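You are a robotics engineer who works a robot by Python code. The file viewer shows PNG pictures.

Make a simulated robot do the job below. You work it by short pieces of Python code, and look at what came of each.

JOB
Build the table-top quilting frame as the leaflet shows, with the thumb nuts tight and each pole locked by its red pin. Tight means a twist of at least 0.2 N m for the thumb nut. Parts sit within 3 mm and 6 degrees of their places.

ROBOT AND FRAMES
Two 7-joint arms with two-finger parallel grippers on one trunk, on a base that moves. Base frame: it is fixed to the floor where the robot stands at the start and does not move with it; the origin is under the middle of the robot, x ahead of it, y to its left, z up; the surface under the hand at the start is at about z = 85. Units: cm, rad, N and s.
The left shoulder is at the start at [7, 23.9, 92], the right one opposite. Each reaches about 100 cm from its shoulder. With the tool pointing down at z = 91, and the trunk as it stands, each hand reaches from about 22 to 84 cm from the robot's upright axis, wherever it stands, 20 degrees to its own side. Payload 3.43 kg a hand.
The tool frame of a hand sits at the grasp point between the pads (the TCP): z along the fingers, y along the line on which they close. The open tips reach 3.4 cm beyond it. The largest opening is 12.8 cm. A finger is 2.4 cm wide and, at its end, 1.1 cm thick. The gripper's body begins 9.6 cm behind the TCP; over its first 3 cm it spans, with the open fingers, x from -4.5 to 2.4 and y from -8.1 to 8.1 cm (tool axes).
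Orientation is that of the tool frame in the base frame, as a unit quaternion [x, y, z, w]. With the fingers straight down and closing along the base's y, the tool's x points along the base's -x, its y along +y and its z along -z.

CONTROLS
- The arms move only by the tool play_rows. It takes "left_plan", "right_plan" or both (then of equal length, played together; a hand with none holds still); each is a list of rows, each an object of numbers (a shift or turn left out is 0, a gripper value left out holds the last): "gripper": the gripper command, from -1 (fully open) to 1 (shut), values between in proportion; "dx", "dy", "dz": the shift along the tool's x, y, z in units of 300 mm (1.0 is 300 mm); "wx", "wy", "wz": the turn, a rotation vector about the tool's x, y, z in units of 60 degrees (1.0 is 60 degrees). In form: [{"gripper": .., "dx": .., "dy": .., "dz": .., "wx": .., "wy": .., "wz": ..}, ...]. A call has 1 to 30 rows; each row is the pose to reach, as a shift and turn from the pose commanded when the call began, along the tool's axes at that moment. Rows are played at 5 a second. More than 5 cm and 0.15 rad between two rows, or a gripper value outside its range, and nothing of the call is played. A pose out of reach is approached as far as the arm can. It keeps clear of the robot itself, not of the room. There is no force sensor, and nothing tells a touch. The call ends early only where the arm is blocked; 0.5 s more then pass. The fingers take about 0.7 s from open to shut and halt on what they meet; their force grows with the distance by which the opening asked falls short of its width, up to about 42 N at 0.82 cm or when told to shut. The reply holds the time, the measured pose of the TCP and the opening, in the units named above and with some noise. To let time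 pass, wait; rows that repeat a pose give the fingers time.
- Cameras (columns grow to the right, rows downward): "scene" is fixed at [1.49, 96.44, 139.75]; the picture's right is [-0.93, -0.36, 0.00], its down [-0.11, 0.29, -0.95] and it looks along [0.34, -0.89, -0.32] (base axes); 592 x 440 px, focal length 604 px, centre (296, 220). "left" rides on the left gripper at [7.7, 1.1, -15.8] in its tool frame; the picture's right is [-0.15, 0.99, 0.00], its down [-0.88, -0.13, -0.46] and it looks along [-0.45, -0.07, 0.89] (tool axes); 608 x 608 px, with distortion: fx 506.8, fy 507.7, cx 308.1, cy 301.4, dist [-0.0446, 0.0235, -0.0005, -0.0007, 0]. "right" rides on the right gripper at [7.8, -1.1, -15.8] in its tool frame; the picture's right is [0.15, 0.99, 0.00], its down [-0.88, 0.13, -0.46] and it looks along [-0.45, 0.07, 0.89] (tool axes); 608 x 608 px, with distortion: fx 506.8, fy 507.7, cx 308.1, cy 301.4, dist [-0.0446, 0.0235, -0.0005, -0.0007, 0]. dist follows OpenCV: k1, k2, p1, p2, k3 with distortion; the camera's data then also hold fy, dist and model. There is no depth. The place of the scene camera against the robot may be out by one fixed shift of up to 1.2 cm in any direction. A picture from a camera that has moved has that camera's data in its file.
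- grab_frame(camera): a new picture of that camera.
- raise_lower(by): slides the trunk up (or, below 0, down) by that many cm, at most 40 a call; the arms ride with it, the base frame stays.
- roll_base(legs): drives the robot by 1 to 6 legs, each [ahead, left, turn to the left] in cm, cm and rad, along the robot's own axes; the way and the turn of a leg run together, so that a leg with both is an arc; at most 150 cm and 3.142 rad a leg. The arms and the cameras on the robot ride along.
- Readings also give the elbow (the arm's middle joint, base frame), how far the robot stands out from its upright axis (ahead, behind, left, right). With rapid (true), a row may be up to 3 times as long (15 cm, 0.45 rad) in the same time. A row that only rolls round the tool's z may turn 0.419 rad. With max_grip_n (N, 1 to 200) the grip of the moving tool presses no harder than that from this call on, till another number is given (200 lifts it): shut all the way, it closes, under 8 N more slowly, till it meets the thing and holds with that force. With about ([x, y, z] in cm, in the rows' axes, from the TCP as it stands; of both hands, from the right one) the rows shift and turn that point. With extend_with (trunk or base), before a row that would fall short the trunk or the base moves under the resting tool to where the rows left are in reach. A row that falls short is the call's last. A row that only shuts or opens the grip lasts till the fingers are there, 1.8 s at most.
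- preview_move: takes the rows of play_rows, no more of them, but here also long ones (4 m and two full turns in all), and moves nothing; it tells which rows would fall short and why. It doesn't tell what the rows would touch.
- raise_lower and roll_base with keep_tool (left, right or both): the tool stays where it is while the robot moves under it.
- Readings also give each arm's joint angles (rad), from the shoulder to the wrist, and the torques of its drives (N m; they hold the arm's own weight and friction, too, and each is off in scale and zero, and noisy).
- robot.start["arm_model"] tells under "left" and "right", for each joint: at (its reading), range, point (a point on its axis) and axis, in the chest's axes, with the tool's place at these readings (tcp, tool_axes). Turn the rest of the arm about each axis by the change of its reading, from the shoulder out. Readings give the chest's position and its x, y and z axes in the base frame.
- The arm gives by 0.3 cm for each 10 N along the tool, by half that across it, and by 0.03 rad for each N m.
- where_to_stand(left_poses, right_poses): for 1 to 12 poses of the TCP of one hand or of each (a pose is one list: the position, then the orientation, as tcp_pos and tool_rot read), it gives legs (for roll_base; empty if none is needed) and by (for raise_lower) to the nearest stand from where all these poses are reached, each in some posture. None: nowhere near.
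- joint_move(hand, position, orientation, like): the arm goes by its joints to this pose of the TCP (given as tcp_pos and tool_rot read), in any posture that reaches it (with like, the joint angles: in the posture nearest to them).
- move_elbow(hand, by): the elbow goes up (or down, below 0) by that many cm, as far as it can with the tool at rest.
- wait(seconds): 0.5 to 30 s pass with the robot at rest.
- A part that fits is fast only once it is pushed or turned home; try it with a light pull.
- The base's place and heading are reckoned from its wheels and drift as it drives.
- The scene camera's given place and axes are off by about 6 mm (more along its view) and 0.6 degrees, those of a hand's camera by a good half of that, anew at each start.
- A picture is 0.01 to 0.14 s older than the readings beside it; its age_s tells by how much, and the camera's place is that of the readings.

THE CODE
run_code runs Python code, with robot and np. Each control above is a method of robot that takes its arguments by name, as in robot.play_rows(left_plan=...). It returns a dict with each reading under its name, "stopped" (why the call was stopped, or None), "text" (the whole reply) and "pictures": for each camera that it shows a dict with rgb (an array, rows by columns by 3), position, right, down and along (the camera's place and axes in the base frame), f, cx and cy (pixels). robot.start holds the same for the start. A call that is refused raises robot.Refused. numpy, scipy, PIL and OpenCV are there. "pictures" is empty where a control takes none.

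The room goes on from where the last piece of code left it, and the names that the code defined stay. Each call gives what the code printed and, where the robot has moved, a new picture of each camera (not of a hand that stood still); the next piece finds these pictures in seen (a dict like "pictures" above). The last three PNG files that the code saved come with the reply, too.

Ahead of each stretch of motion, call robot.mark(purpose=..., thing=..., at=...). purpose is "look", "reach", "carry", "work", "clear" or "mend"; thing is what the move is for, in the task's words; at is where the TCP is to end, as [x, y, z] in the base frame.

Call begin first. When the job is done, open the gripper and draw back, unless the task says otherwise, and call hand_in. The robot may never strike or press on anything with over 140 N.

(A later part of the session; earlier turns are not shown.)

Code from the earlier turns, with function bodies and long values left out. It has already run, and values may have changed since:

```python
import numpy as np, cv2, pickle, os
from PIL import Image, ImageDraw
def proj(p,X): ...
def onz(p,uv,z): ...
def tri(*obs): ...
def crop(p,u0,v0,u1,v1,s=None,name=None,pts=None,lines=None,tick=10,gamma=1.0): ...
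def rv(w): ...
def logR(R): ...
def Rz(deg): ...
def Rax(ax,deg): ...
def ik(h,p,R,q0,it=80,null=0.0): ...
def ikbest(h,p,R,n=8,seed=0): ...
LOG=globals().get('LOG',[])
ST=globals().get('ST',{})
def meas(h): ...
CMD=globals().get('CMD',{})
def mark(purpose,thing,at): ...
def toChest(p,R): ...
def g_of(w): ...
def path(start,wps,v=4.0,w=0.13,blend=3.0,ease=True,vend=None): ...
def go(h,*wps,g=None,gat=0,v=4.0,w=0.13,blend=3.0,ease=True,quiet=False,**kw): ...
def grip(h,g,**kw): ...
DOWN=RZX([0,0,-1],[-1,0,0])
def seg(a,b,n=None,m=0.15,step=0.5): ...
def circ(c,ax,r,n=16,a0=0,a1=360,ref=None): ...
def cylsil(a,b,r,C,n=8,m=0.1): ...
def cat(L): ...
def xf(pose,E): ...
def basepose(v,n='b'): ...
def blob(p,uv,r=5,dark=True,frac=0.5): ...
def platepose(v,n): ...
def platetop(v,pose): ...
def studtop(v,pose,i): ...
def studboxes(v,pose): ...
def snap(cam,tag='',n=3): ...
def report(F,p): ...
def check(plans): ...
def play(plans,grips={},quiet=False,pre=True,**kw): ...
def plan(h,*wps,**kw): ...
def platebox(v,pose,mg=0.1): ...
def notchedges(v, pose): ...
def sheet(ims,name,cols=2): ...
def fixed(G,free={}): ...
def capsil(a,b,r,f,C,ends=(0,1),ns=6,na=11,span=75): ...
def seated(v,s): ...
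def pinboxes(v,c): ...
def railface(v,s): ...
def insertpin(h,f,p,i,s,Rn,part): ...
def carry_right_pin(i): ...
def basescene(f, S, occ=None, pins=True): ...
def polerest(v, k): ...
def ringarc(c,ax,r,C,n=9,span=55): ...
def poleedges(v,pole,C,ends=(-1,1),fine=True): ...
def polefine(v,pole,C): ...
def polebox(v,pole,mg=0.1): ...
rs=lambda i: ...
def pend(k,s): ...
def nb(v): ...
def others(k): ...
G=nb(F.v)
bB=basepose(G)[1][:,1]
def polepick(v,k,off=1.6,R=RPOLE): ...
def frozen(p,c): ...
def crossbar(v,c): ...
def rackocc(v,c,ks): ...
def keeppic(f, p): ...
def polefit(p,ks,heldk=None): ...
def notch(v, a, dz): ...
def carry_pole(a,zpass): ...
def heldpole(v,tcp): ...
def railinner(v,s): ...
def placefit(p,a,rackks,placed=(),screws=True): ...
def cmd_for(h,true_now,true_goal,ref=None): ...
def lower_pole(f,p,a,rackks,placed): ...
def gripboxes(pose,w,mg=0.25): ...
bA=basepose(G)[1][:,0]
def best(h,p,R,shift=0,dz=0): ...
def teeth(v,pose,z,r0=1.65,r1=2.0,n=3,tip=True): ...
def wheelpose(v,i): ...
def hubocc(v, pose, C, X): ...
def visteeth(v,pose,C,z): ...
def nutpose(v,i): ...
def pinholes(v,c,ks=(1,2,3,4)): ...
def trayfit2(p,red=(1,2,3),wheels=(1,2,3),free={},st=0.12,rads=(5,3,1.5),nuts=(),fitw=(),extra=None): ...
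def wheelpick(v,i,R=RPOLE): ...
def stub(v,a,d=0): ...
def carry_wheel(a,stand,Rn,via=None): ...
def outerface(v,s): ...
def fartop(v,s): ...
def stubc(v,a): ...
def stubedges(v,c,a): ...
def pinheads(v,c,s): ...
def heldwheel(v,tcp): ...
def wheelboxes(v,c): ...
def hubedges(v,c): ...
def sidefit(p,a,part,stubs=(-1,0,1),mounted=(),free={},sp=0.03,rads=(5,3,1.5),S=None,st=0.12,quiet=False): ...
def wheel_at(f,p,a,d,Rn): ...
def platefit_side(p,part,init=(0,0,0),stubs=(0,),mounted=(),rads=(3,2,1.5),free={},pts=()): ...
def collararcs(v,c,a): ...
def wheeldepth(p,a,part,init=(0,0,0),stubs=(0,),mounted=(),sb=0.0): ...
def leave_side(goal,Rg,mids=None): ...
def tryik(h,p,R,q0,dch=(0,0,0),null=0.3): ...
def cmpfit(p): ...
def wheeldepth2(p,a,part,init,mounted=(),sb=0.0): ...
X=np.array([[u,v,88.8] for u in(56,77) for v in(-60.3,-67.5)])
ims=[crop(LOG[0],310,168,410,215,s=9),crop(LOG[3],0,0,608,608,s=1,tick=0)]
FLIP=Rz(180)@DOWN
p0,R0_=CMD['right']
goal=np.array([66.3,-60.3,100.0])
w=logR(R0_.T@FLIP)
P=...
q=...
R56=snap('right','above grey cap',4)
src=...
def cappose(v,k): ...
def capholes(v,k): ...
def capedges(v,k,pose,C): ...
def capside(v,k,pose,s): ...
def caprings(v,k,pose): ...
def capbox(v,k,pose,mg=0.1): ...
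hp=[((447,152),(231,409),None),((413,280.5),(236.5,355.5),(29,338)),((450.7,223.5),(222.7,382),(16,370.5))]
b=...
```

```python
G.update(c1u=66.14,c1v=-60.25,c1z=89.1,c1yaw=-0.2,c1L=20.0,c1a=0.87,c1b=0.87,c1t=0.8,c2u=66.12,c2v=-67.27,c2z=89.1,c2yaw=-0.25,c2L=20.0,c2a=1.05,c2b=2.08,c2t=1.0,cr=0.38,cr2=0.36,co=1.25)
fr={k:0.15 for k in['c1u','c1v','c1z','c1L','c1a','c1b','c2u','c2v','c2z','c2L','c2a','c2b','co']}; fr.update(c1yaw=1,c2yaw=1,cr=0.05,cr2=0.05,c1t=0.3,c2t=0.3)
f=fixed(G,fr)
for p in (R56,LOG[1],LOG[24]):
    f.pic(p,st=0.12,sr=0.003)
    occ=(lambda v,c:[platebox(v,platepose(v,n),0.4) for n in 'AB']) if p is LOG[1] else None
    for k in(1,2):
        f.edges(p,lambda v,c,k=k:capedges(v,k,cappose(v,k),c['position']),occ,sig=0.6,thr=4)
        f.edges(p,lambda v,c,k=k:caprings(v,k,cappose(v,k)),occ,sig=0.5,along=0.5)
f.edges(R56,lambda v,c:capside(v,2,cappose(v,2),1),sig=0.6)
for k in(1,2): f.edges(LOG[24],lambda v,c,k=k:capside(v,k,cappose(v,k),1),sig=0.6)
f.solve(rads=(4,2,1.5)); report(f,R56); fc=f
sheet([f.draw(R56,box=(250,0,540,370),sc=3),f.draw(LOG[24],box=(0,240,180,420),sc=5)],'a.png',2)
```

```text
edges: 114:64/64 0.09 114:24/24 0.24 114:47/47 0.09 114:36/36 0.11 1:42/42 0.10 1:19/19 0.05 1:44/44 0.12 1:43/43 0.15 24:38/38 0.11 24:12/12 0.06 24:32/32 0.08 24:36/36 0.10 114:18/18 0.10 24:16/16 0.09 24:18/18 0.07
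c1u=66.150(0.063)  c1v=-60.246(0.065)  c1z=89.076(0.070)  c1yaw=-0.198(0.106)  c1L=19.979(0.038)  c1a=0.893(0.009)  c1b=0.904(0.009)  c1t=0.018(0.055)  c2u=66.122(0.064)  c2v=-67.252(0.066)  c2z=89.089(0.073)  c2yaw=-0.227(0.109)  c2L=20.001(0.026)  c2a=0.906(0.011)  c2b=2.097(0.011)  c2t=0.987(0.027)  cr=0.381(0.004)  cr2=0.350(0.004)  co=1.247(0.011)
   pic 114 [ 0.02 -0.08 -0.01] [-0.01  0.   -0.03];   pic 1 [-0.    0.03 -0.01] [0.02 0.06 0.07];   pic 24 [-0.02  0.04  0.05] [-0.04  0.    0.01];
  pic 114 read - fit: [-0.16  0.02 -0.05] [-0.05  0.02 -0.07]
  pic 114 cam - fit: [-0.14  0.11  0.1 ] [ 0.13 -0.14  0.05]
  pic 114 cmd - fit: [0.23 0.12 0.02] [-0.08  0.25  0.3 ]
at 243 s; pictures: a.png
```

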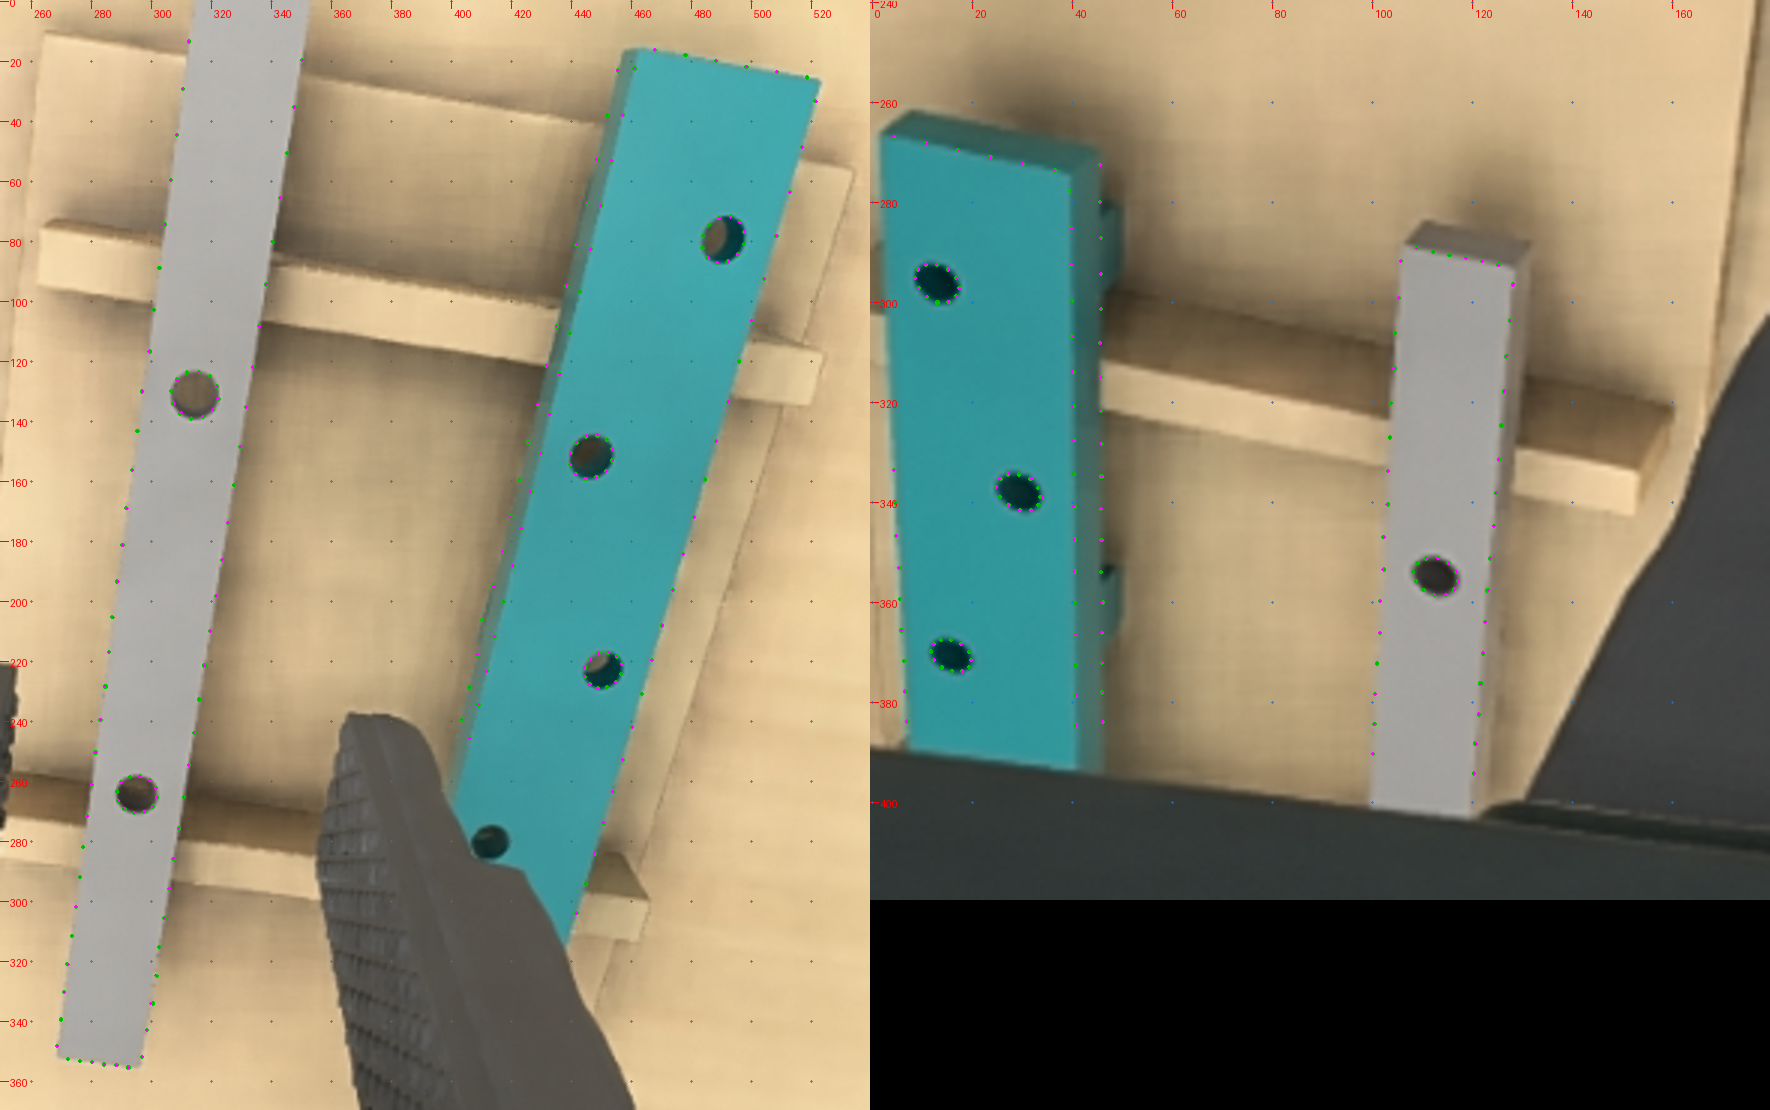

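```python
for k in fr: G[k]=fc.v[k]
G['c1t']=G['c2t']=1.0; G['c1a']=G['c1b']=G['c2a']=0.9; G['c2b']=2.1; G['c1L']=G['c2L']=20.0
def capfit(p,ks=(1,2),free={},rads=(4,2,1.5)):
    f=fixed(G,free); f.pic(p,st=0.12,sr=0.003)
    for k in ks:
        f.edges(p,lambda v,c,k=k:capedges(v,k,cappose(v,k),c['position']),sig=0.6,thr=4)
        f.edges(p,lambda v,c,k=k:caprings(v,k,cappose(v,k)),sig=0.5,along=0.5)
    f.solve(rads=rads); report(f,p); return f
def cappick(k):
    P,R=cappose(G,k); return P+R@[0,(G[f'c{k}a']-G[f'c{k}b'])/2,-1.4+3.39],R@FLIP
goalc=cmd_for('right',fc.cam(R56['id'],fc.v)['tcp'],cappick(1),R56); print(goalc[0])
go('right',goalc,v=3.0)
R57=snap('right','at grey cap',4)
f=capfit(R57); tc=f.cam(R57['id'],f.v)['tcp']; e=tc[0]-cappick(1)[0]; print('off',e,np.degrees(logR(tc[1]@cappick(1)[1].T)))
```

```text
[ 66.38  -60.126  91.082]
right t=244.7 tcp [ 66.07 -60.25  90.96] err [-0.31 -0.13 -0.12] [ 0.18 -0.12 -0.25] width 4.38 q [ 1.45  0.84 -1.71  1.15 -1.55  1.32  0.31] stopped None
edges: 115:50/50 0.10 115:24/24 0.34 115:40/40 0.08 115:36/36 0.16

   pic 115 [ 0.01 -0.04 -0.01] [ 0.   -0.08 -0.09];
  pic 115 read - fit: [-0.13 -0.   -0.03] [-0.02  0.15  0.08]
  pic 115 cam - fit: [-0.07  0.01 -0.03] [ 0.1  -0.1  -0.01]
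  pic 115 cmd - fit: [0.18 0.12 0.09] [-0.2   0.27  0.33]
off [ 0.055 -0.    -0.072] [ 0.117 -0.025 -0.032]
at 245 s; pictures: scene, right
```

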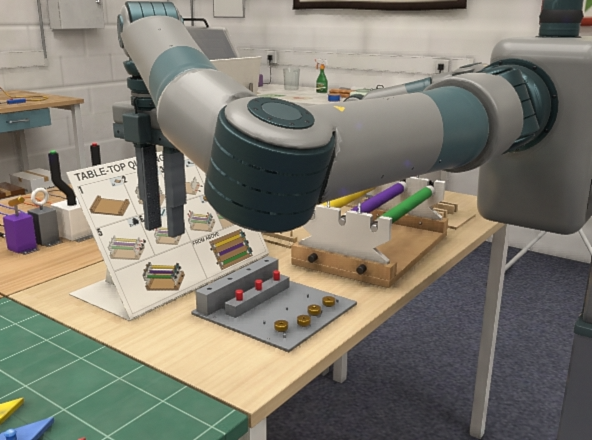

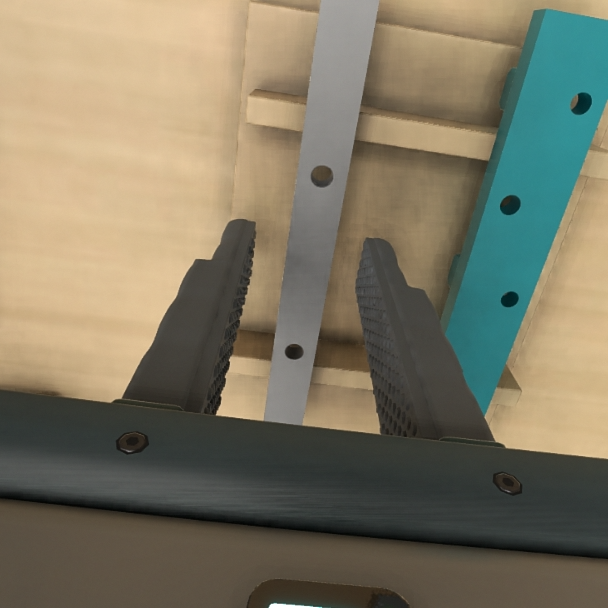

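```python
src='''
def heldcap(v,tcp):
    T,R=tcp; return T+R@[v['jx'],v['jy'],v['jz']], R@FLIP.T@Rz(v['jyaw'])@Rax([1,0,0],v['jroll'])@Rax([0,1,0],v['jpitch'])
def addcap(f,p,k,J,sp=0.05,sa=0.5):
    if 'jx' not in f.v: f.par(jx=(J['jx'],sp),jy=(J['jy'],sp),jz=(J['jz'],sp),jyaw=(J['jyaw'],sa),jroll=(J['jroll'],0.1),jpitch=(J['jpitch'],sa))
    f.edges(p,lambda v,c:capedges(v,k,heldcap(v,c['tcp']),c['position']),sig=0.6,thr=4,mg=0.1)
    f.edges(p,lambda v,c:caprings(v,k,heldcap(v,c['tcp'])),sig=0.5,along=0.5,mg=0.0)
def getJ(v): return {k:v[k] for k in('jx','jy','jz','jyaw','jroll','jpitch')}
def tcp_for_cap(J,P,R):
    o,Rc=heldcap(J,(np.zeros(3),np.eye(3))); RT=R@Rc.T; return P-RT@o,RT
def capgoal(v,s,h,lat=0):
    P,R=seated(v,s); return P+R@[0,lat,1.0+h],R
def studsil(v,pose,C):
    return cat([capsil(studtop(v,pose,i)-pose[1][:,2]*v['Hs'],studtop(v,pose,i),v['sr'],0.06,C,ends=(1,),ns=5,na=9,span=85) for i in(-1,1)])
'''
open('lib16.py','w').write(src); exec(src); G['sr']=0.3
grip('right',1.0)
R58=snap('right','grey cap gripped',4)
J0=dict(jx=-0.05,jy=0,jz=1.92,jyaw=0,jroll=0,jpitch=0)
f=fixed(G,{}); f.pic(R58,st=0.12,sr=0.003); addcap(f,R58,1,J0,0.1,0.5)
f.edges(R58,lambda v,c:capedges(v,2,cappose(v,2),c['position']),sig=0.6); f.edges(R58,lambda v,c:caprings(v,2,cappose(v,2)),sig=0.5,along=0.5)
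f.solve(rads=(3,2,1.5)); J=getJ(f.v)
T,R=tcp_for_cap(J,*capgoal(G,1,2.2+0.55,-2.6)); print(T)
p0,R0_=CMD['right']
P=plan('right',(p0+[0,0,6],R0_),([63.5,-57,108.5],R0_),([T[0]+3,T[1]-9,109],R),(T,R),v=4.2,blend=3.0)
for a in P: print(a[0].round(1),end='')
print(check({'right':P}))
if 1.6<ST['right_width']<1.9:
    mark('carry','grey cap',tcp_for_cap(J,*capgoal(G,1,0))[0])
    play({'right':P})
    R59=snap('right','grey cap beside studs',4)
```

```text
right t=245.4 tcp [ 66.04 -60.21  90.96] err [-0.34 -0.08 -0.12] [ 0.18 -0.12 -0.25] width 1.67 q [ 1.45  0.84 -1.71  1.15 -1.55  1.32  0.31] stopped None
edges: 116:32/32 0.09 116:24/24 0.32 116:49/49 0.07 116:53/53 0.17
jx=-0.028(0.017)  jy=-0.009(0.005)  jz=1.903(0.042)  jyaw=-0.047(0.050)  jroll=-0.001(0.100)  jpitch=-0.007(0.304)
   pic 116 [ 0.   -0.02 -0.04] [ 0.01  0.   -0.12];
[ 40.646 -15.171 105.613]
[ 66.4 -60.1  93.2][ 66.2 -59.9  97.3][ 65.3 -59.  101.3][ 64.3 -57.9 105.2][ 62.8 -55.8 108.2][ 60.7 -52.3 108.6][ 58.5 -48.8 108.6][ 56.4 -45.2 108.7][ 54.2 -41.6 108.7][ 52.1 -38.1 108.8][ 49.9 -34.5 108.8][ 47.7 -30.9 108.9][ 45.6 -27.4 109. ][ 43.6 -23.7 108.7][ 42.3 -20.  107.4][ 41.1 -16.7 106.2][ 40.6 -15.2 105.6]every row is in reach
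right t=249.4 tcp [ 40.44 -15.18 105.79] err [-0.21 -0.01  0.18] [ 0.    0.22 -0.36] width 1.67 q [ 1.78  0.34 -1.72  2.14 -1.45  1.4   1.7 ] stopped None
at 249 s; pictures: scene, right
```

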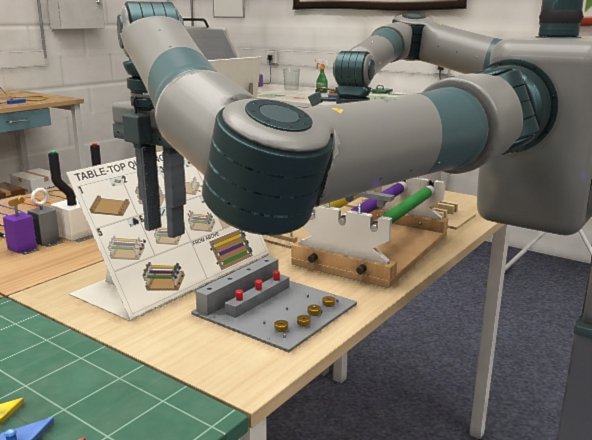

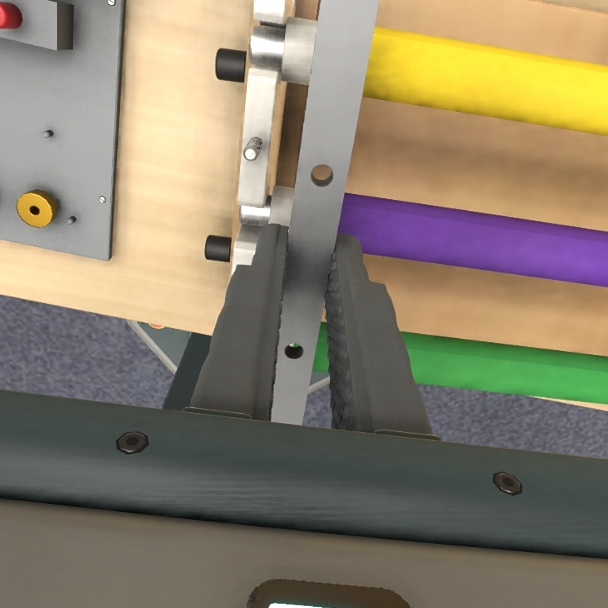

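```python
src='''
def polesil(v,C,b0=-14,b1=14,n=30):
    P,R=basepose(v); b=R[:,1]; E=[]
    for a in(-1,0,1):
        o=stubc(v,a)+b*v['oT']; E.append(cylsil(o+b*b0,o+b*b1,v['ors'],C,n,0.2))
    return cat(E)
def platefit_top(p,k,s,J,free={},rads=(4,2.5,1.5),stud=True,sp=0.03,sa=0.3,extra=None):
    n='D' if s>0 else 'C'
    f=fixed(G,{n+'b':0.15,n+'r':0.8,**free}); f.pic(p,st=0.12,sr=0.003); addcap(f,p,k,J,sp,sa)
    cb=lambda v,c:[capbox(v,k,heldcap(v,c['tcp']))]
    f.edges(p,lambda v,c:cat([platetop(v,seated(v,s)),notchedges(v,seated(v,s))]),lambda v,c:cb(v,c)+studboxes(v,seated(v,s)),sig=0.6)
    if stud: f.edges(p,lambda v,c:studsil(v,seated(v,s),c['position']),cb,sig=0.6,along=0.7)
    f.edges(p,lambda v,c:polesil(v,c['position']),cb,sig=0.7)
    f.edges(p,lambda v,c:pinheads(v,c,s),lambda v,c:cb(v,c)+[platebox(v,seated(v,s))],sig=0.8,along=0.5)
    if extra: extra(f,cb)
    f.solve(rads=rads); report(f,p)
    o,Rc=heldcap(f.v,f.cam(p['id'],f.v)['tcp']); P,R=seated(f.v,s); Rb=basepose(f.v)[1]
    for i in(-1,1): print('hole',i,'underside against stud top',Rb.T@(o+Rc@[i*f.v['Ds'],0,-1]-studtop(f.v,(P,R),i)))
    print('turn',np.degrees(logR(Rb.T@Rc)))
    return f
'''
open('lib17.py','w').write(src); exec(src)
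fp=platefit_top(R59,1,1,J,free={'sr':0.04})
sheet([fp.draw(R59,box=(200,0,420,300),sc=4),crop(R59,230,120,290,190,s=14,tick=5)],'a.png',2)
```

```text
Traceback (most recent call last):
  File "code130", line 23, in <module>
    fp=platefit_top(R59,1,1,J,free={'sr':0.04})
KeyError: 'Wn'
at 249 s; pictures: none, as the robot has not moved
```

```python
G['Wn']=2.15
fp=platefit_top(R59,1,1,J,free={'sr':0.04,'Wn':0.2})
sheet([fp.draw(R59,box=(200,0,420,300),sc=4),crop(R59,230,120,290,190,s=14,tick=5)],'a.png',2)
```

```text
edges: 117:31/31 0.06 117:24/24 0.38 117:38/38 0.22 117:19/19 0.75 117:78/78 0.48 117:30/30 0.28
Db=0.058(0.026)  Dr=1.092(0.305)  sr=0.262(0.008)  Wn=2.233(0.013)  jx=-0.024(0.011)  jy=-0.008(0.004)  jz=1.900(0.023)  jyaw=-0.002(0.046)  jroll=-0.002(0.100)  jpitch=-0.033(0.207)
   pic 117 [ 0.12 -0.06  0.21] [-0.   -0.11  0.03];
  pic 117 read - fit: [-0.21  0.06 -0.18] [-0.03  0.18 -0.06]
  pic 117 cam - fit: [-0.15  0.03 -0.04] [ 0.07  0.09 -0.15]
  pic 117 cmd - fit: [-0.    0.07 -0.36] [-0.03 -0.05  0.3 ]
hole -1 underside against stud top [ 0.    -2.672  0.926]
hole 1 underside against stud top [ 0.    -2.706  0.924]
turn [-0.009  0.018 -0.26 ]
at 249 s; pictures: a.png
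```

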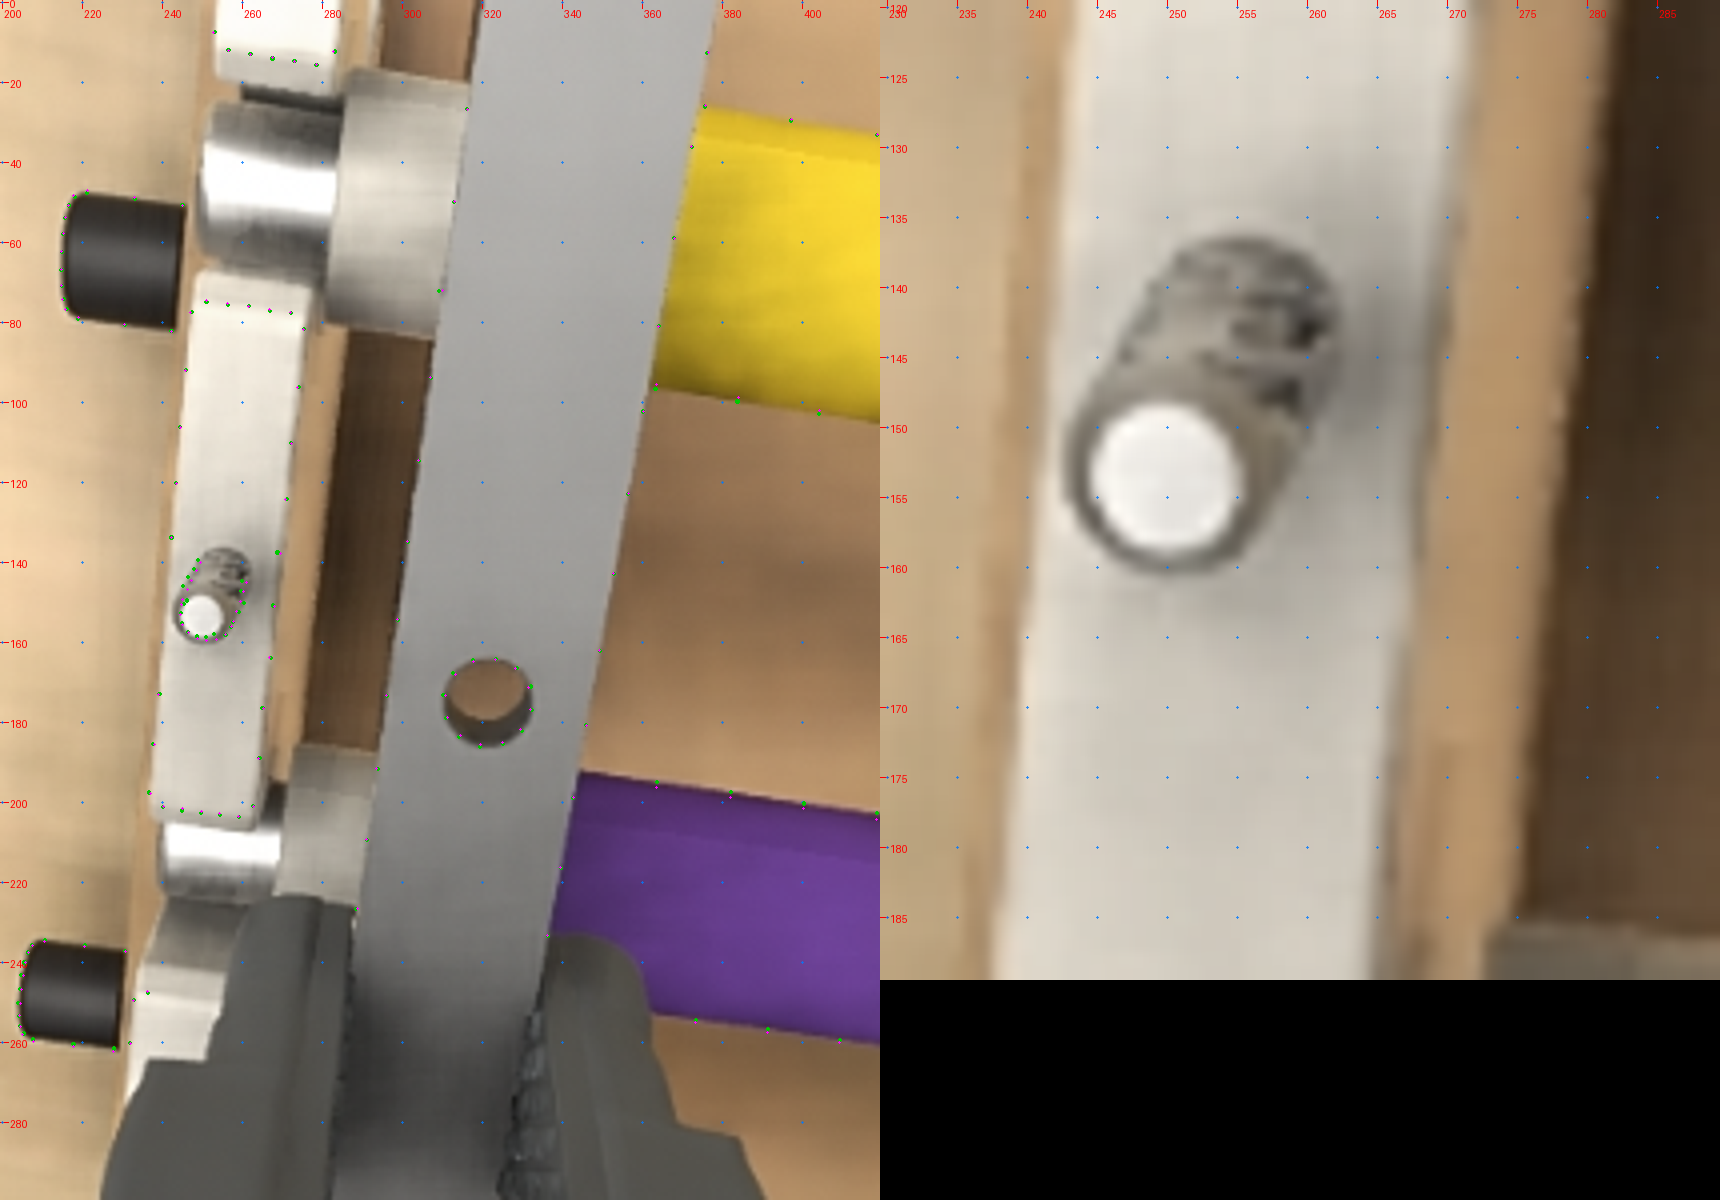

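```python
G['sr']=0.295; G['Wn']=2.22
uv=blob(R59,(250,153),6,dark=False); print(uv)
def ex(f,cb): f.point(R59,lambda v,c:studtop(v,seated(v,1),1),(249.8,153.4),0.25)
fp=platefit_top(R59,1,1,J,stud=False,extra=ex,free={'Da':0.05}); J=getJ(fp.v)
def capcmd(f,p,s,h,lat=0):
    P,R=seated(f.v,s); Rb=basepose(f.v)[1]; mid=(studtop(f.v,(P,R),1)+studtop(f.v,(P,R),-1))/2
    return cmd_for('right',f.cam(p['id'],f.v)['tcp'],tcp_for_cap(getJ(f.v),mid+Rb@[0,lat,1.0+h],Rb),p)
A=capcmd(fp,R59,1,0.7); B=capcmd(fp,R59,1,0.4); print(A[0]-CMD['right'][0])
go('right',A,B,v=1.2,blend=0.3)
R60=snap('right','grey cap over studs',4)
def ex(f,cb): pass
f=platefit_top(R60,1,1,J,stud=False,free={})
sheet([crop(R60,295,150,345,200,s=16,tick=5,pts=proj(f.cam(R60['id'],f.v),studtop(fp.v,seated(fp.v,1),1))),crop(R60,270,326,320,376,s=16,tick=5,gamma=0.6)],'a.png',2)
```

```text
[249.537 153.704]
edges: 117:31/31 0.06 117:24/24 0.38 117:38/38 0.27 117:79/79 0.48 117:30/30 0.25
points px: [0.3]
Da=0.057(0.014)  Db=0.060(0.027)  Dr=-0.222(0.291)  jx=-0.024(0.011)  jy=-0.008(0.004)  jz=1.900(0.023)  jyaw=-0.002(0.046)  jroll=-0.002(0.100)  jpitch=-0.033(0.207)
   pic 117 [ 0.11 -0.06  0.2 ] [-0.01 -0.12  0.06];
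  pic 117 read - fit: [-0.2   0.06 -0.18] [-0.03  0.18 -0.08]
  pic 117 cam - fit: [-0.14  0.03 -0.03] [ 0.07  0.1  -0.17]
  pic 117 cmd - fit: [ 0.01  0.07 -0.36] [-0.03 -0.04  0.28]
hole -1 underside against stud top [ 0.006 -2.725  0.92 ]
hole 1 underside against stud top [ 0.006 -2.756  0.919]
turn [-0.01   0.009 -0.238]
[-0.225  2.731 -0.219]
right t=250.6 tcp [ 40.33 -12.29 105.07] err [-0.1   0.15 -0.02] [ 0.16 -0.09 -0.03] width 1.67 q [ 1.76  0.27 -1.72  2.1  -1.47  1.39  1.72] stopped None
edges: 118:30/31 0.13 118:24/24 0.24 118:0/0 0.00 118:68/68 0.55 118:25/25 0.19
Db=-0.001(0.150)  Dr=-0.043(0.800)  jx=-0.037(0.011)  jy=-0.007(0.004)  jz=1.902(0.023)  jyaw=0.034(0.046)  jroll=-0.004(0.100)  jpitch=-0.221(0.202)
   pic 118 [ 0.05 -0.13  0.12] [ 0.   -0.18  0.03];
  pic 118 read - fit: [-0.09  0.2  -0.18] [-0.03  0.22 -0.04]
  pic 118 cam - fit: [-0.05  0.15  0.  ] [ 0.12  0.07 -0.02]
  pic 118 cmd - fit: [ 0.    0.04 -0.15] [-0.2   0.31 -0.01]
hole -1 underside against stud top [-0.001  0.083  0.157]
hole 1 underside against stud top [-0.001  0.126  0.229]
turn [ 0.136 -0.55   0.331]
at 251 s; pictures: scene, right, a.png
```

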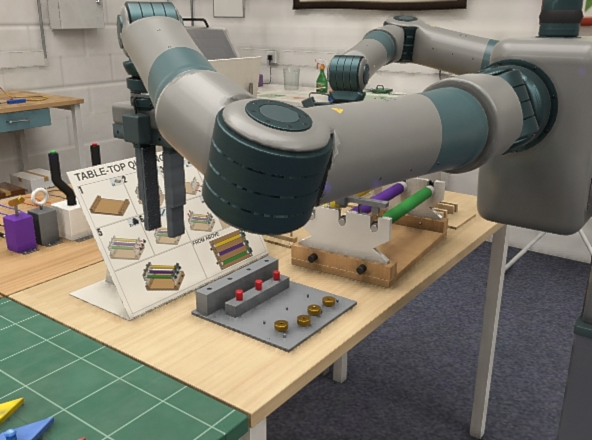

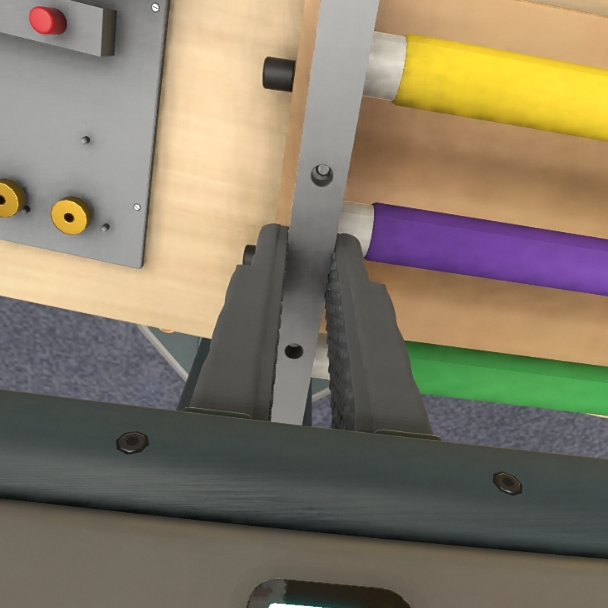

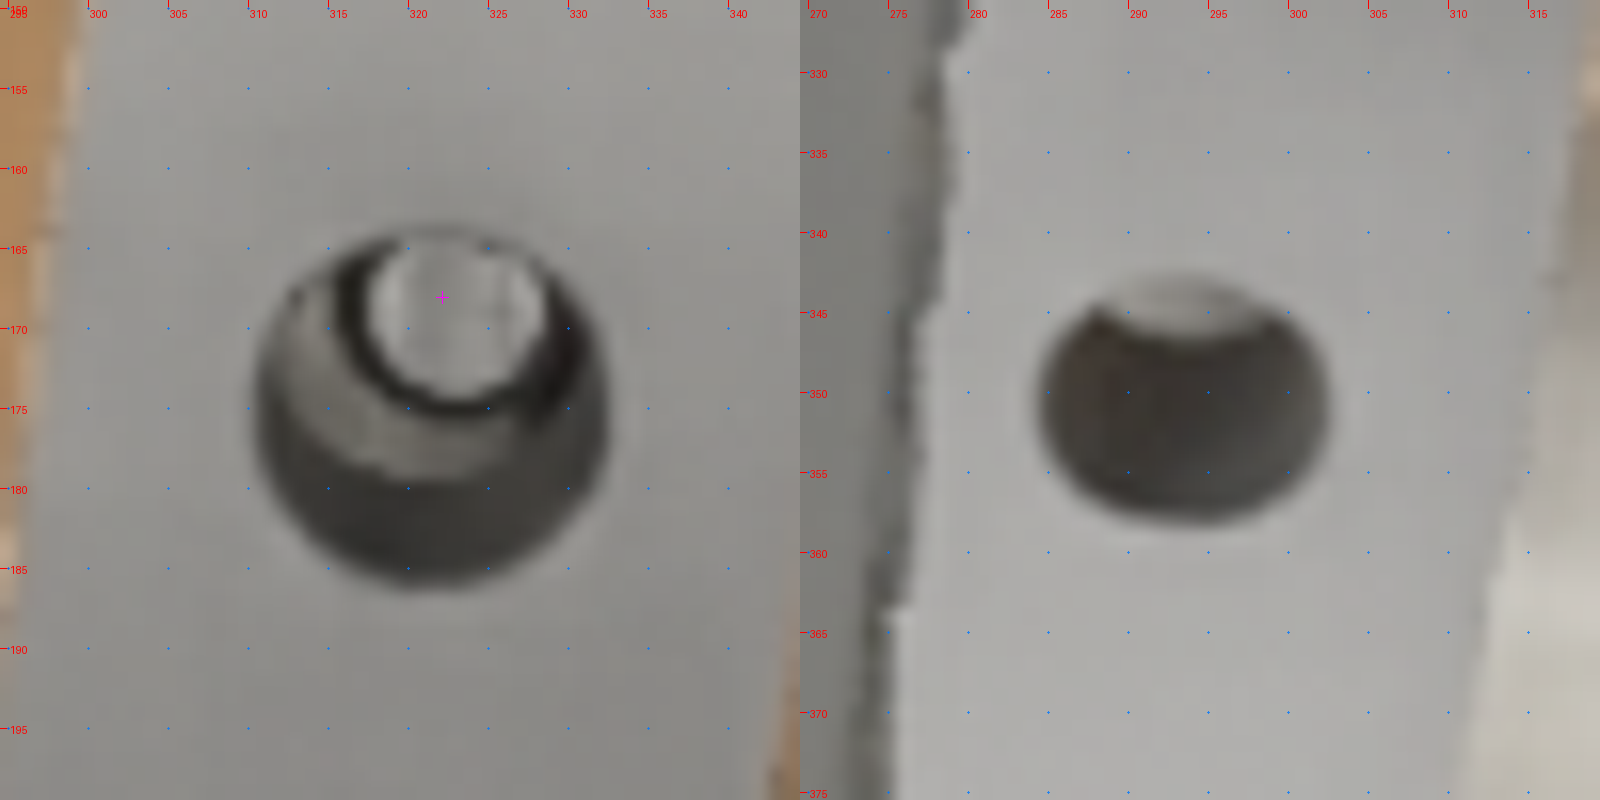

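```python
p0,R0_=CMD['right']; Rn=Rz(-0.25)@R0_; a=p0-bB*0.06-bA*0.02
go('right',(a+[0,0,-0.1],Rn),(a+[0,0,-1.3],Rn),v=0.5,blend=0,ease=False)
R61=snap('right','grey cap half down',3)
f=platefit_top(R61,1,1,J,stud=False,free={})
e=meas('right')[0]-CMD['right'][0]
if e[2]<0.3:
    go('right',(a+[0,0,-2.62],Rn),v=0.6,ease=False)
    R62=snap('right','grey cap down',3); S32=snap('scene','',3)
    f=platefit_top(R62,1,1,J,stud=False,free={})
    sheet([crop(R61,285,140,355,210,s=10,tick=5),crop(R62,285,140,355,210,s=10,tick=5),crop(S32,300,185,400,245,s=9)],'a.png',2)
```

```text
right t=251.6 tcp [ 40.25 -12.22 103.85] err [-0.16  0.28  0.06] [ 0.03  0.   -0.12] width 1.67 q [ 1.74  0.27 -1.74  2.1  -1.5   1.38  1.74] stopped None
edges: 119:30/31 0.16 119:24/24 0.56 119:0/0 0.00 119:65/65 0.56 119:24/24 0.19
Db=-0.001(0.150)  Dr=-0.043(0.800)  jx=-0.027(0.011)  jy=-0.008(0.005)  jz=1.895(0.024)  jyaw=0.010(0.048)  jroll=-0.001(0.100)  jpitch=-0.043(0.217)
   pic 119 [ 0.11 -0.06  0.1 ] [ 0.04 -0.25  0.  ];
  pic 119 read - fit: [-0.16  0.19 -0.09] [-0.11  0.28  0.02]
  pic 119 cam - fit: [-0.21  0.05 -0.06] [ 0.1   0.18 -0.1 ]
  pic 119 cmd - fit: [ 0.   -0.09 -0.14] [-0.15  0.28  0.14]
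hole -1 underside against stud top [-0.007  0.179 -1.132]
hole 1 underside against stud top [-0.007  0.166 -1.089]
turn [ 0.09  -0.333 -0.099]
right t=252.4 tcp [ 40.29 -12.44 102.86] err [-0.11  0.06  0.39] [ 0.03  0.   -0.12] width 1.67 q [ 1.72  0.27 -1.75  2.1  -1.52  1.38  1.74] stopped None
edges: 120:31/31 0.15 120:24/24 0.35 120:0/0 0.00 120:60/60 0.53 120:24/24 0.25
Db=-0.001(0.150)  Dr=-0.043(0.800)  jx=-0.017(0.010)  jy=-0.006(0.005)  jz=1.910(0.024)  jyaw=0.041(0.049)  jroll=-0.001(0.100)  jpitch=-0.076(0.214)
   pic 120 [ 0.03 -0.06  0.25] [ 0.03 -0.27 -0.01];
  pic 120 read - fit: [-0.07  0.07 -0.12] [-0.06  0.31  0.02]
  pic 120 cam - fit: [-0.08  0.1  -0.08] [ 0.05  0.2  -0.06]
  pic 120 cmd - fit: [ 0.04  0.01 -0.51] [-0.09  0.3   0.14]
hole -1 underside against stud top [-0.04   0.079 -2.101]
hole 1 underside against stud top [-0.04   0.071 -2.05 ]
turn [ 0.032 -0.386 -0.063]
at 252 s; pictures: scene, right, a.png
```

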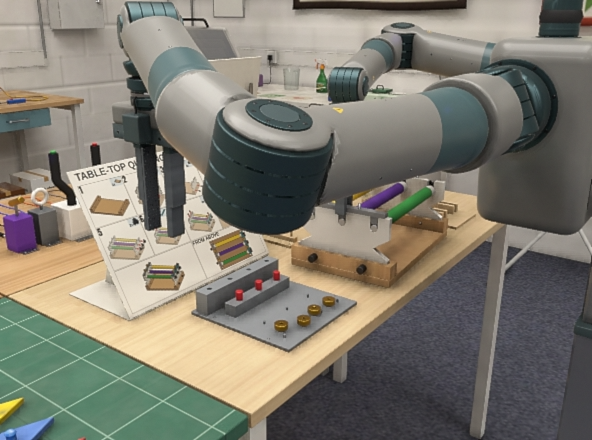

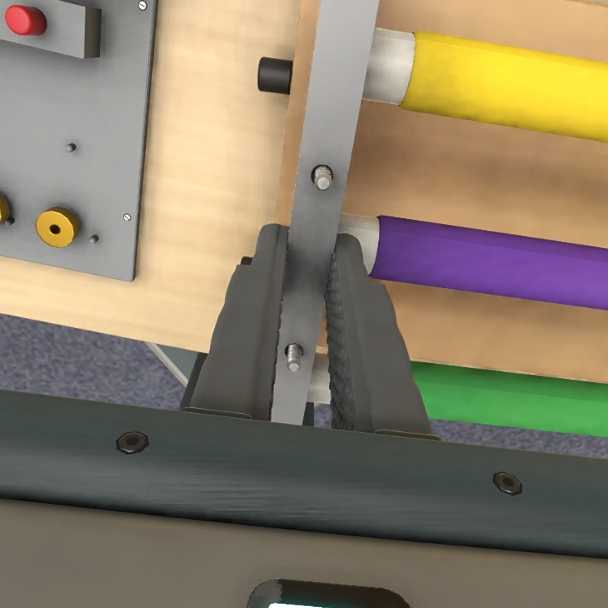

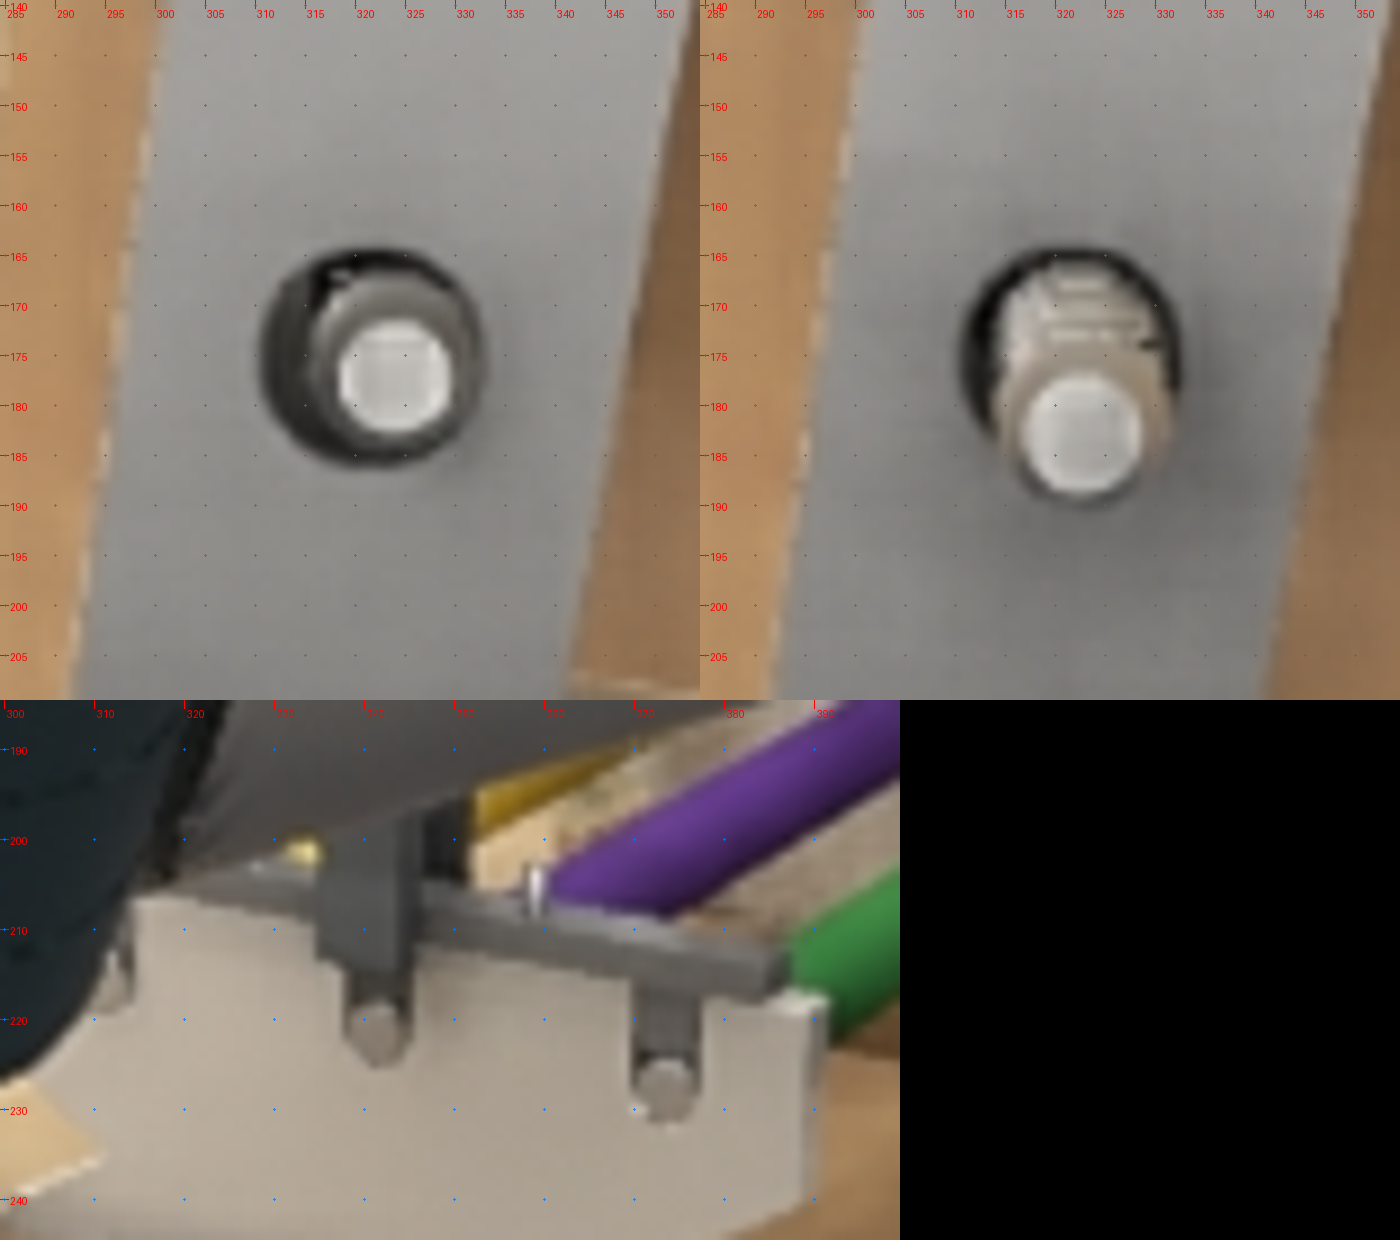

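```python
crop(R62,275,335,315,380,s=18,tick=5).save('a.png')
c=f.cam(R62['id'],f.v); pose=heldcap(f.v,c['tcp'])
for h in(1.0,1.1,1.2): print(h,[proj(c,pose[0]+pose[1]@[i*G['Ds'],0,h]).round(1) for i in(1,-1)])
print(blob(R62,(322,183),6,dark=False),blob(R62,(293,366),5,dark=False))
```

```text
1.0 [array([322.2, 182. ]), array([293. , 364.2])]
1.1 [array([322.3, 182.7]), array([292.9, 365.6])]
1.2 [array([322.4, 183.5]), array([292.9, 367. ])]
[322.202 182.414] [292.982 366.32 ]
at 252 s; pictures: a.png
```

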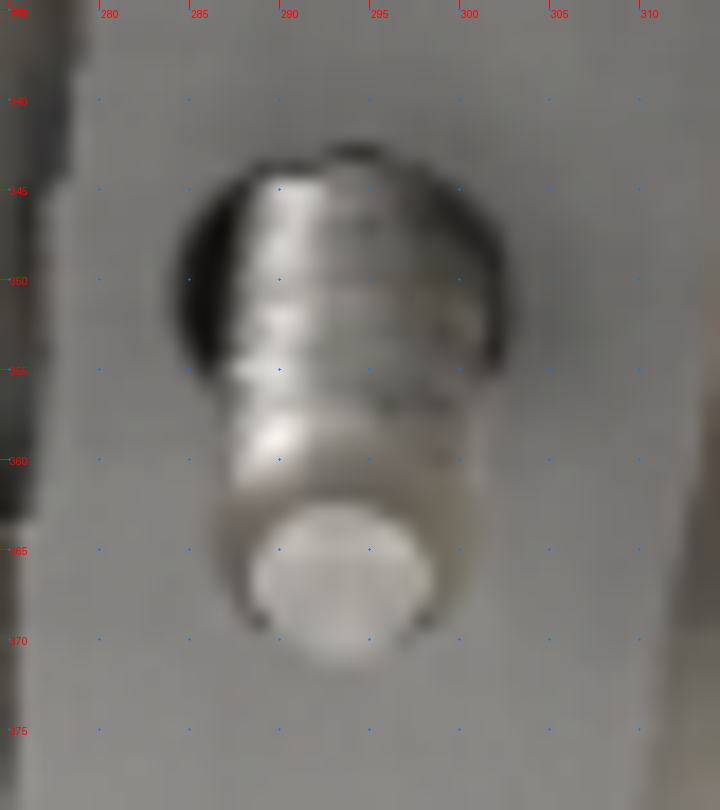

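```python
p0,R0_=CMD['right']; mark('clear','grey cap',p0+[0,0,6])
play({'right':[(p0+[0,0,0.25],R0_)]*3},{'right':[g_of(5.0),None,None]})
T,R=cappick(2); Tc=T+[0.19,0.12,0.09]; Rc=rv(np.radians([-0.18,0.26,0.32]))@R
mark('reach','teal cap',T)
p0,R0_=CMD['right']
P=plan('right',(p0+[0,0,4.2],R0_),(p0+[4,-9,6.3],R0_),([58,-53,108.5],Rc),(Tc+[0,0,9],Rc),(Tc,Rc),v=4.2,blend=2.5)
for a in P: print(a[0].round(1),end='')
play({'right':P})
R63=snap('right','at teal cap',4); S33=snap('scene','',3)
f=capfit(R63,(2,)); tc=f.cam(R63['id'],f.v)['tcp']; e=tc[0]-T; print('off',e,np.degrees(logR(tc[1]@R.T)))
```

```text
right t=253.1 tcp [ 40.34 -12.22 102.77] err [-0.07  0.28  0.05] [-0.1   0.1  -0.12] width 4.99 q [ 1.72  0.26 -1.75  2.1  -1.52  1.38  1.74] stopped None
[ 40.4 -12.5 104.7][ 41.4 -14.7 107.4][ 43.  -18.3 108.3][ 44.6 -21.9 108.9][ 46.2 -25.6 109. ][ 47.7 -29.2 108.9][ 49.3 -32.9 108.8][ 50.9 -36.6 108.8][ 52.5 -40.2 108.7][ 54.1 -43.9 108.7][ 55.7 -47.6 108.6][ 57.3 -51.3 108.5][ 59.  -54.7 107.5][ 60.7 -57.8 105.8][ 62.5 -61.  104. ][ 64.3 -64.1 102.2][ 65.9 -67.  100.2][ 66.3 -67.7  96.4][ 66.3 -67.7  92.8][ 66.3 -67.7  91.2]right t=257.6 tcp [ 65.96 -67.92  91.05] err [-0.35 -0.19 -0.12] [-0.08 -0.06  0.  ] width 4.99 q [ 1.46  0.87 -1.77  0.97 -1.47  1.3   0.1 ] stopped None
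edges: 122:49/49 0.08 122:53/53 0.17

   pic 122 [-0.01 -0.06 -0.05] [ 0.    0.03 -0.08];
  pic 122 read - fit: [-0.12 -0.03  0.  ] [-0.07 -0.    0.16]
  pic 122 cam - fit: [-0.11  0.05  0.02] [ 0.09 -0.09 -0.06]
  pic 122 cmd - fit: [0.23 0.17 0.12] [0.01 0.06 0.15]
off [-0.044 -0.046 -0.032] [-0.185  0.203  0.165]
at 258 s; pictures: scene, right
```

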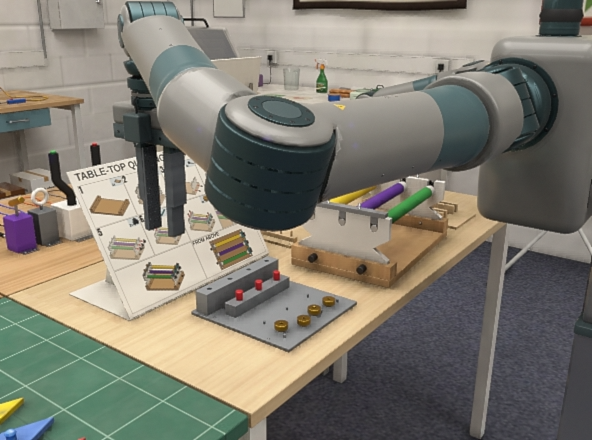

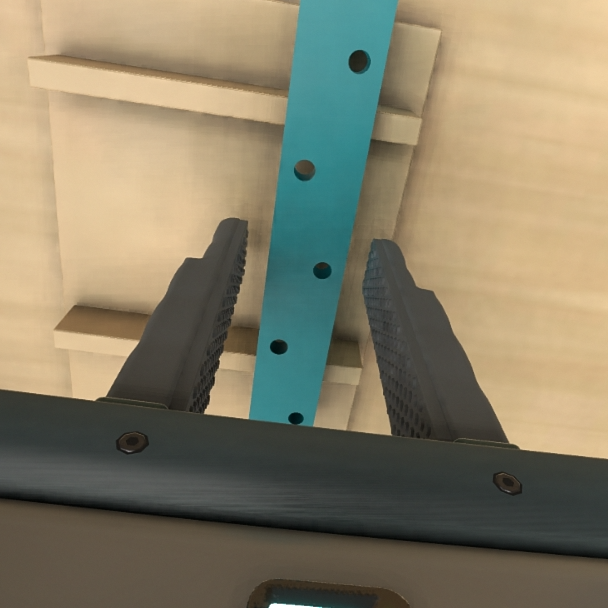

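```python
grip('right',1.0)
R64=snap('right','teal cap gripped',4)
J0=dict(jx=0.04,jy=-0.6,jz=1.95,jyaw=0,jroll=0,jpitch=-0.2)
f=fixed(G,{}); f.pic(R64,st=0.12,sr=0.003); addcap(f,R64,2,J0,0.06,0.3)
f.solve(rads=(3,2,1.5)); J=getJ(f.v)
T,R=tcp_for_cap(J,*capgoal(G,-1,2.2+0.5,-2.5)); print(T)
p0,R0_=CMD['right']
P=plan('right',(p0+[0,0,6],R0_),([62,-62,106.0],R0_),([T[0]+5,T[1]-3.5,106.3],R),(T,R),v=4.2,blend=3.0)
for a in P: print(a[0].round(1),end='')
print(check({'right':P}))
if 2.8<ST['right_width']<3.1:
    mark('carry','teal cap',tcp_for_cap(J,*capgoal(G,-1,0))[0])
    play({'right':P})
    R65=snap('right','teal cap beside studs',4)
    fp=platefit_top(R65,2,-1,J,stud=False,free={'Ca':0.05})
    uv=proj(fp.cam(R65['id'],fp.v),studtop(fp.v,seated(fp.v,-1),1)); u,v=uv.astype(int); print(uv)
    sheet([fp.draw(R65,box=(170,0,420,300),sc=3),crop(R65,u-25,v-30,u+25,v+30,s=14,tick=5,pts=uv)],'a.png',2)
```

```text
right t=258.2 tcp [ 65.92 -67.89  91.05] err [-0.39 -0.16 -0.12] [-0.08 -0.06 -0.11] width 2.88 q [ 1.47  0.87 -1.77  0.98 -1.48  1.3   0.1 ] stopped None
edges: 124:39/39 0.08 124:53/53 0.16
jx=0.071(0.006)  jy=-0.599(0.003)  jz=1.950(0.018)  jyaw=-0.139(0.033)  jroll=-0.001(0.099)  jpitch=-0.180(0.140)
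   pic 124 [-0. -0.  0.] [-0. -0.  0.];
[ 43.341 -50.095 105.604]
[ 66.3 -67.7  93.2][ 66.  -67.3  97.1][ 64.7 -65.6 100.4][ 63.2 -63.6 103.5][ 61.  -61.5 105.8][ 57.7 -59.3 106.1][ 54.3 -57.2 106.2][ 50.9 -55.2 106.2][ 47.6 -53.  106.1][ 44.6 -51.  105.8][ 43.3 -50.1 105.6]every row is in reach
right t=260.9 tcp [ 43.28 -49.97 105.35] err [-0.06  0.12 -0.25] [ 0.22  0.1  -0.34] width 2.88 q [ 1.77  1.2  -1.75  2.18 -1.5   1.53  0.89] stopped None
edges: 125:39/39 0.07 125:53/53 0.18 125:34/34 0.28 125:48/48 0.27 125:0/0 0.00
Ca=0.016(0.015)  Cb=-0.014(0.094)  Cr=0.132(0.791)  jx=0.069(0.006)  jy=-0.600(0.003)  jz=1.954(0.016)  jyaw=-0.141(0.033)  jroll=0.002(0.099)  jpitch=-0.158(0.136)
   pic 125 [0.02 0.03 0.03] [-0.    0.08 -0.  ];
  pic 125 read - fit: [-0.04  0.   -0.13] [-0.   -0.1   0.02]
  pic 125 cam - fit: [-0.05  0.05 -0.08] [ 0.1  -0.01 -0.18]
  pic 125 cmd - fit: [ 0.02 -0.12  0.12] [-0.22 -0.2   0.36]
hole -1 underside against stud top [ 0.039 -2.302  0.396]
hole 1 underside against stud top [ 0.039 -2.35   0.369]
turn [ 0.333  0.205 -0.364]
[244.063 153.267]
at 261 s; pictures: scene, right, a.png
```

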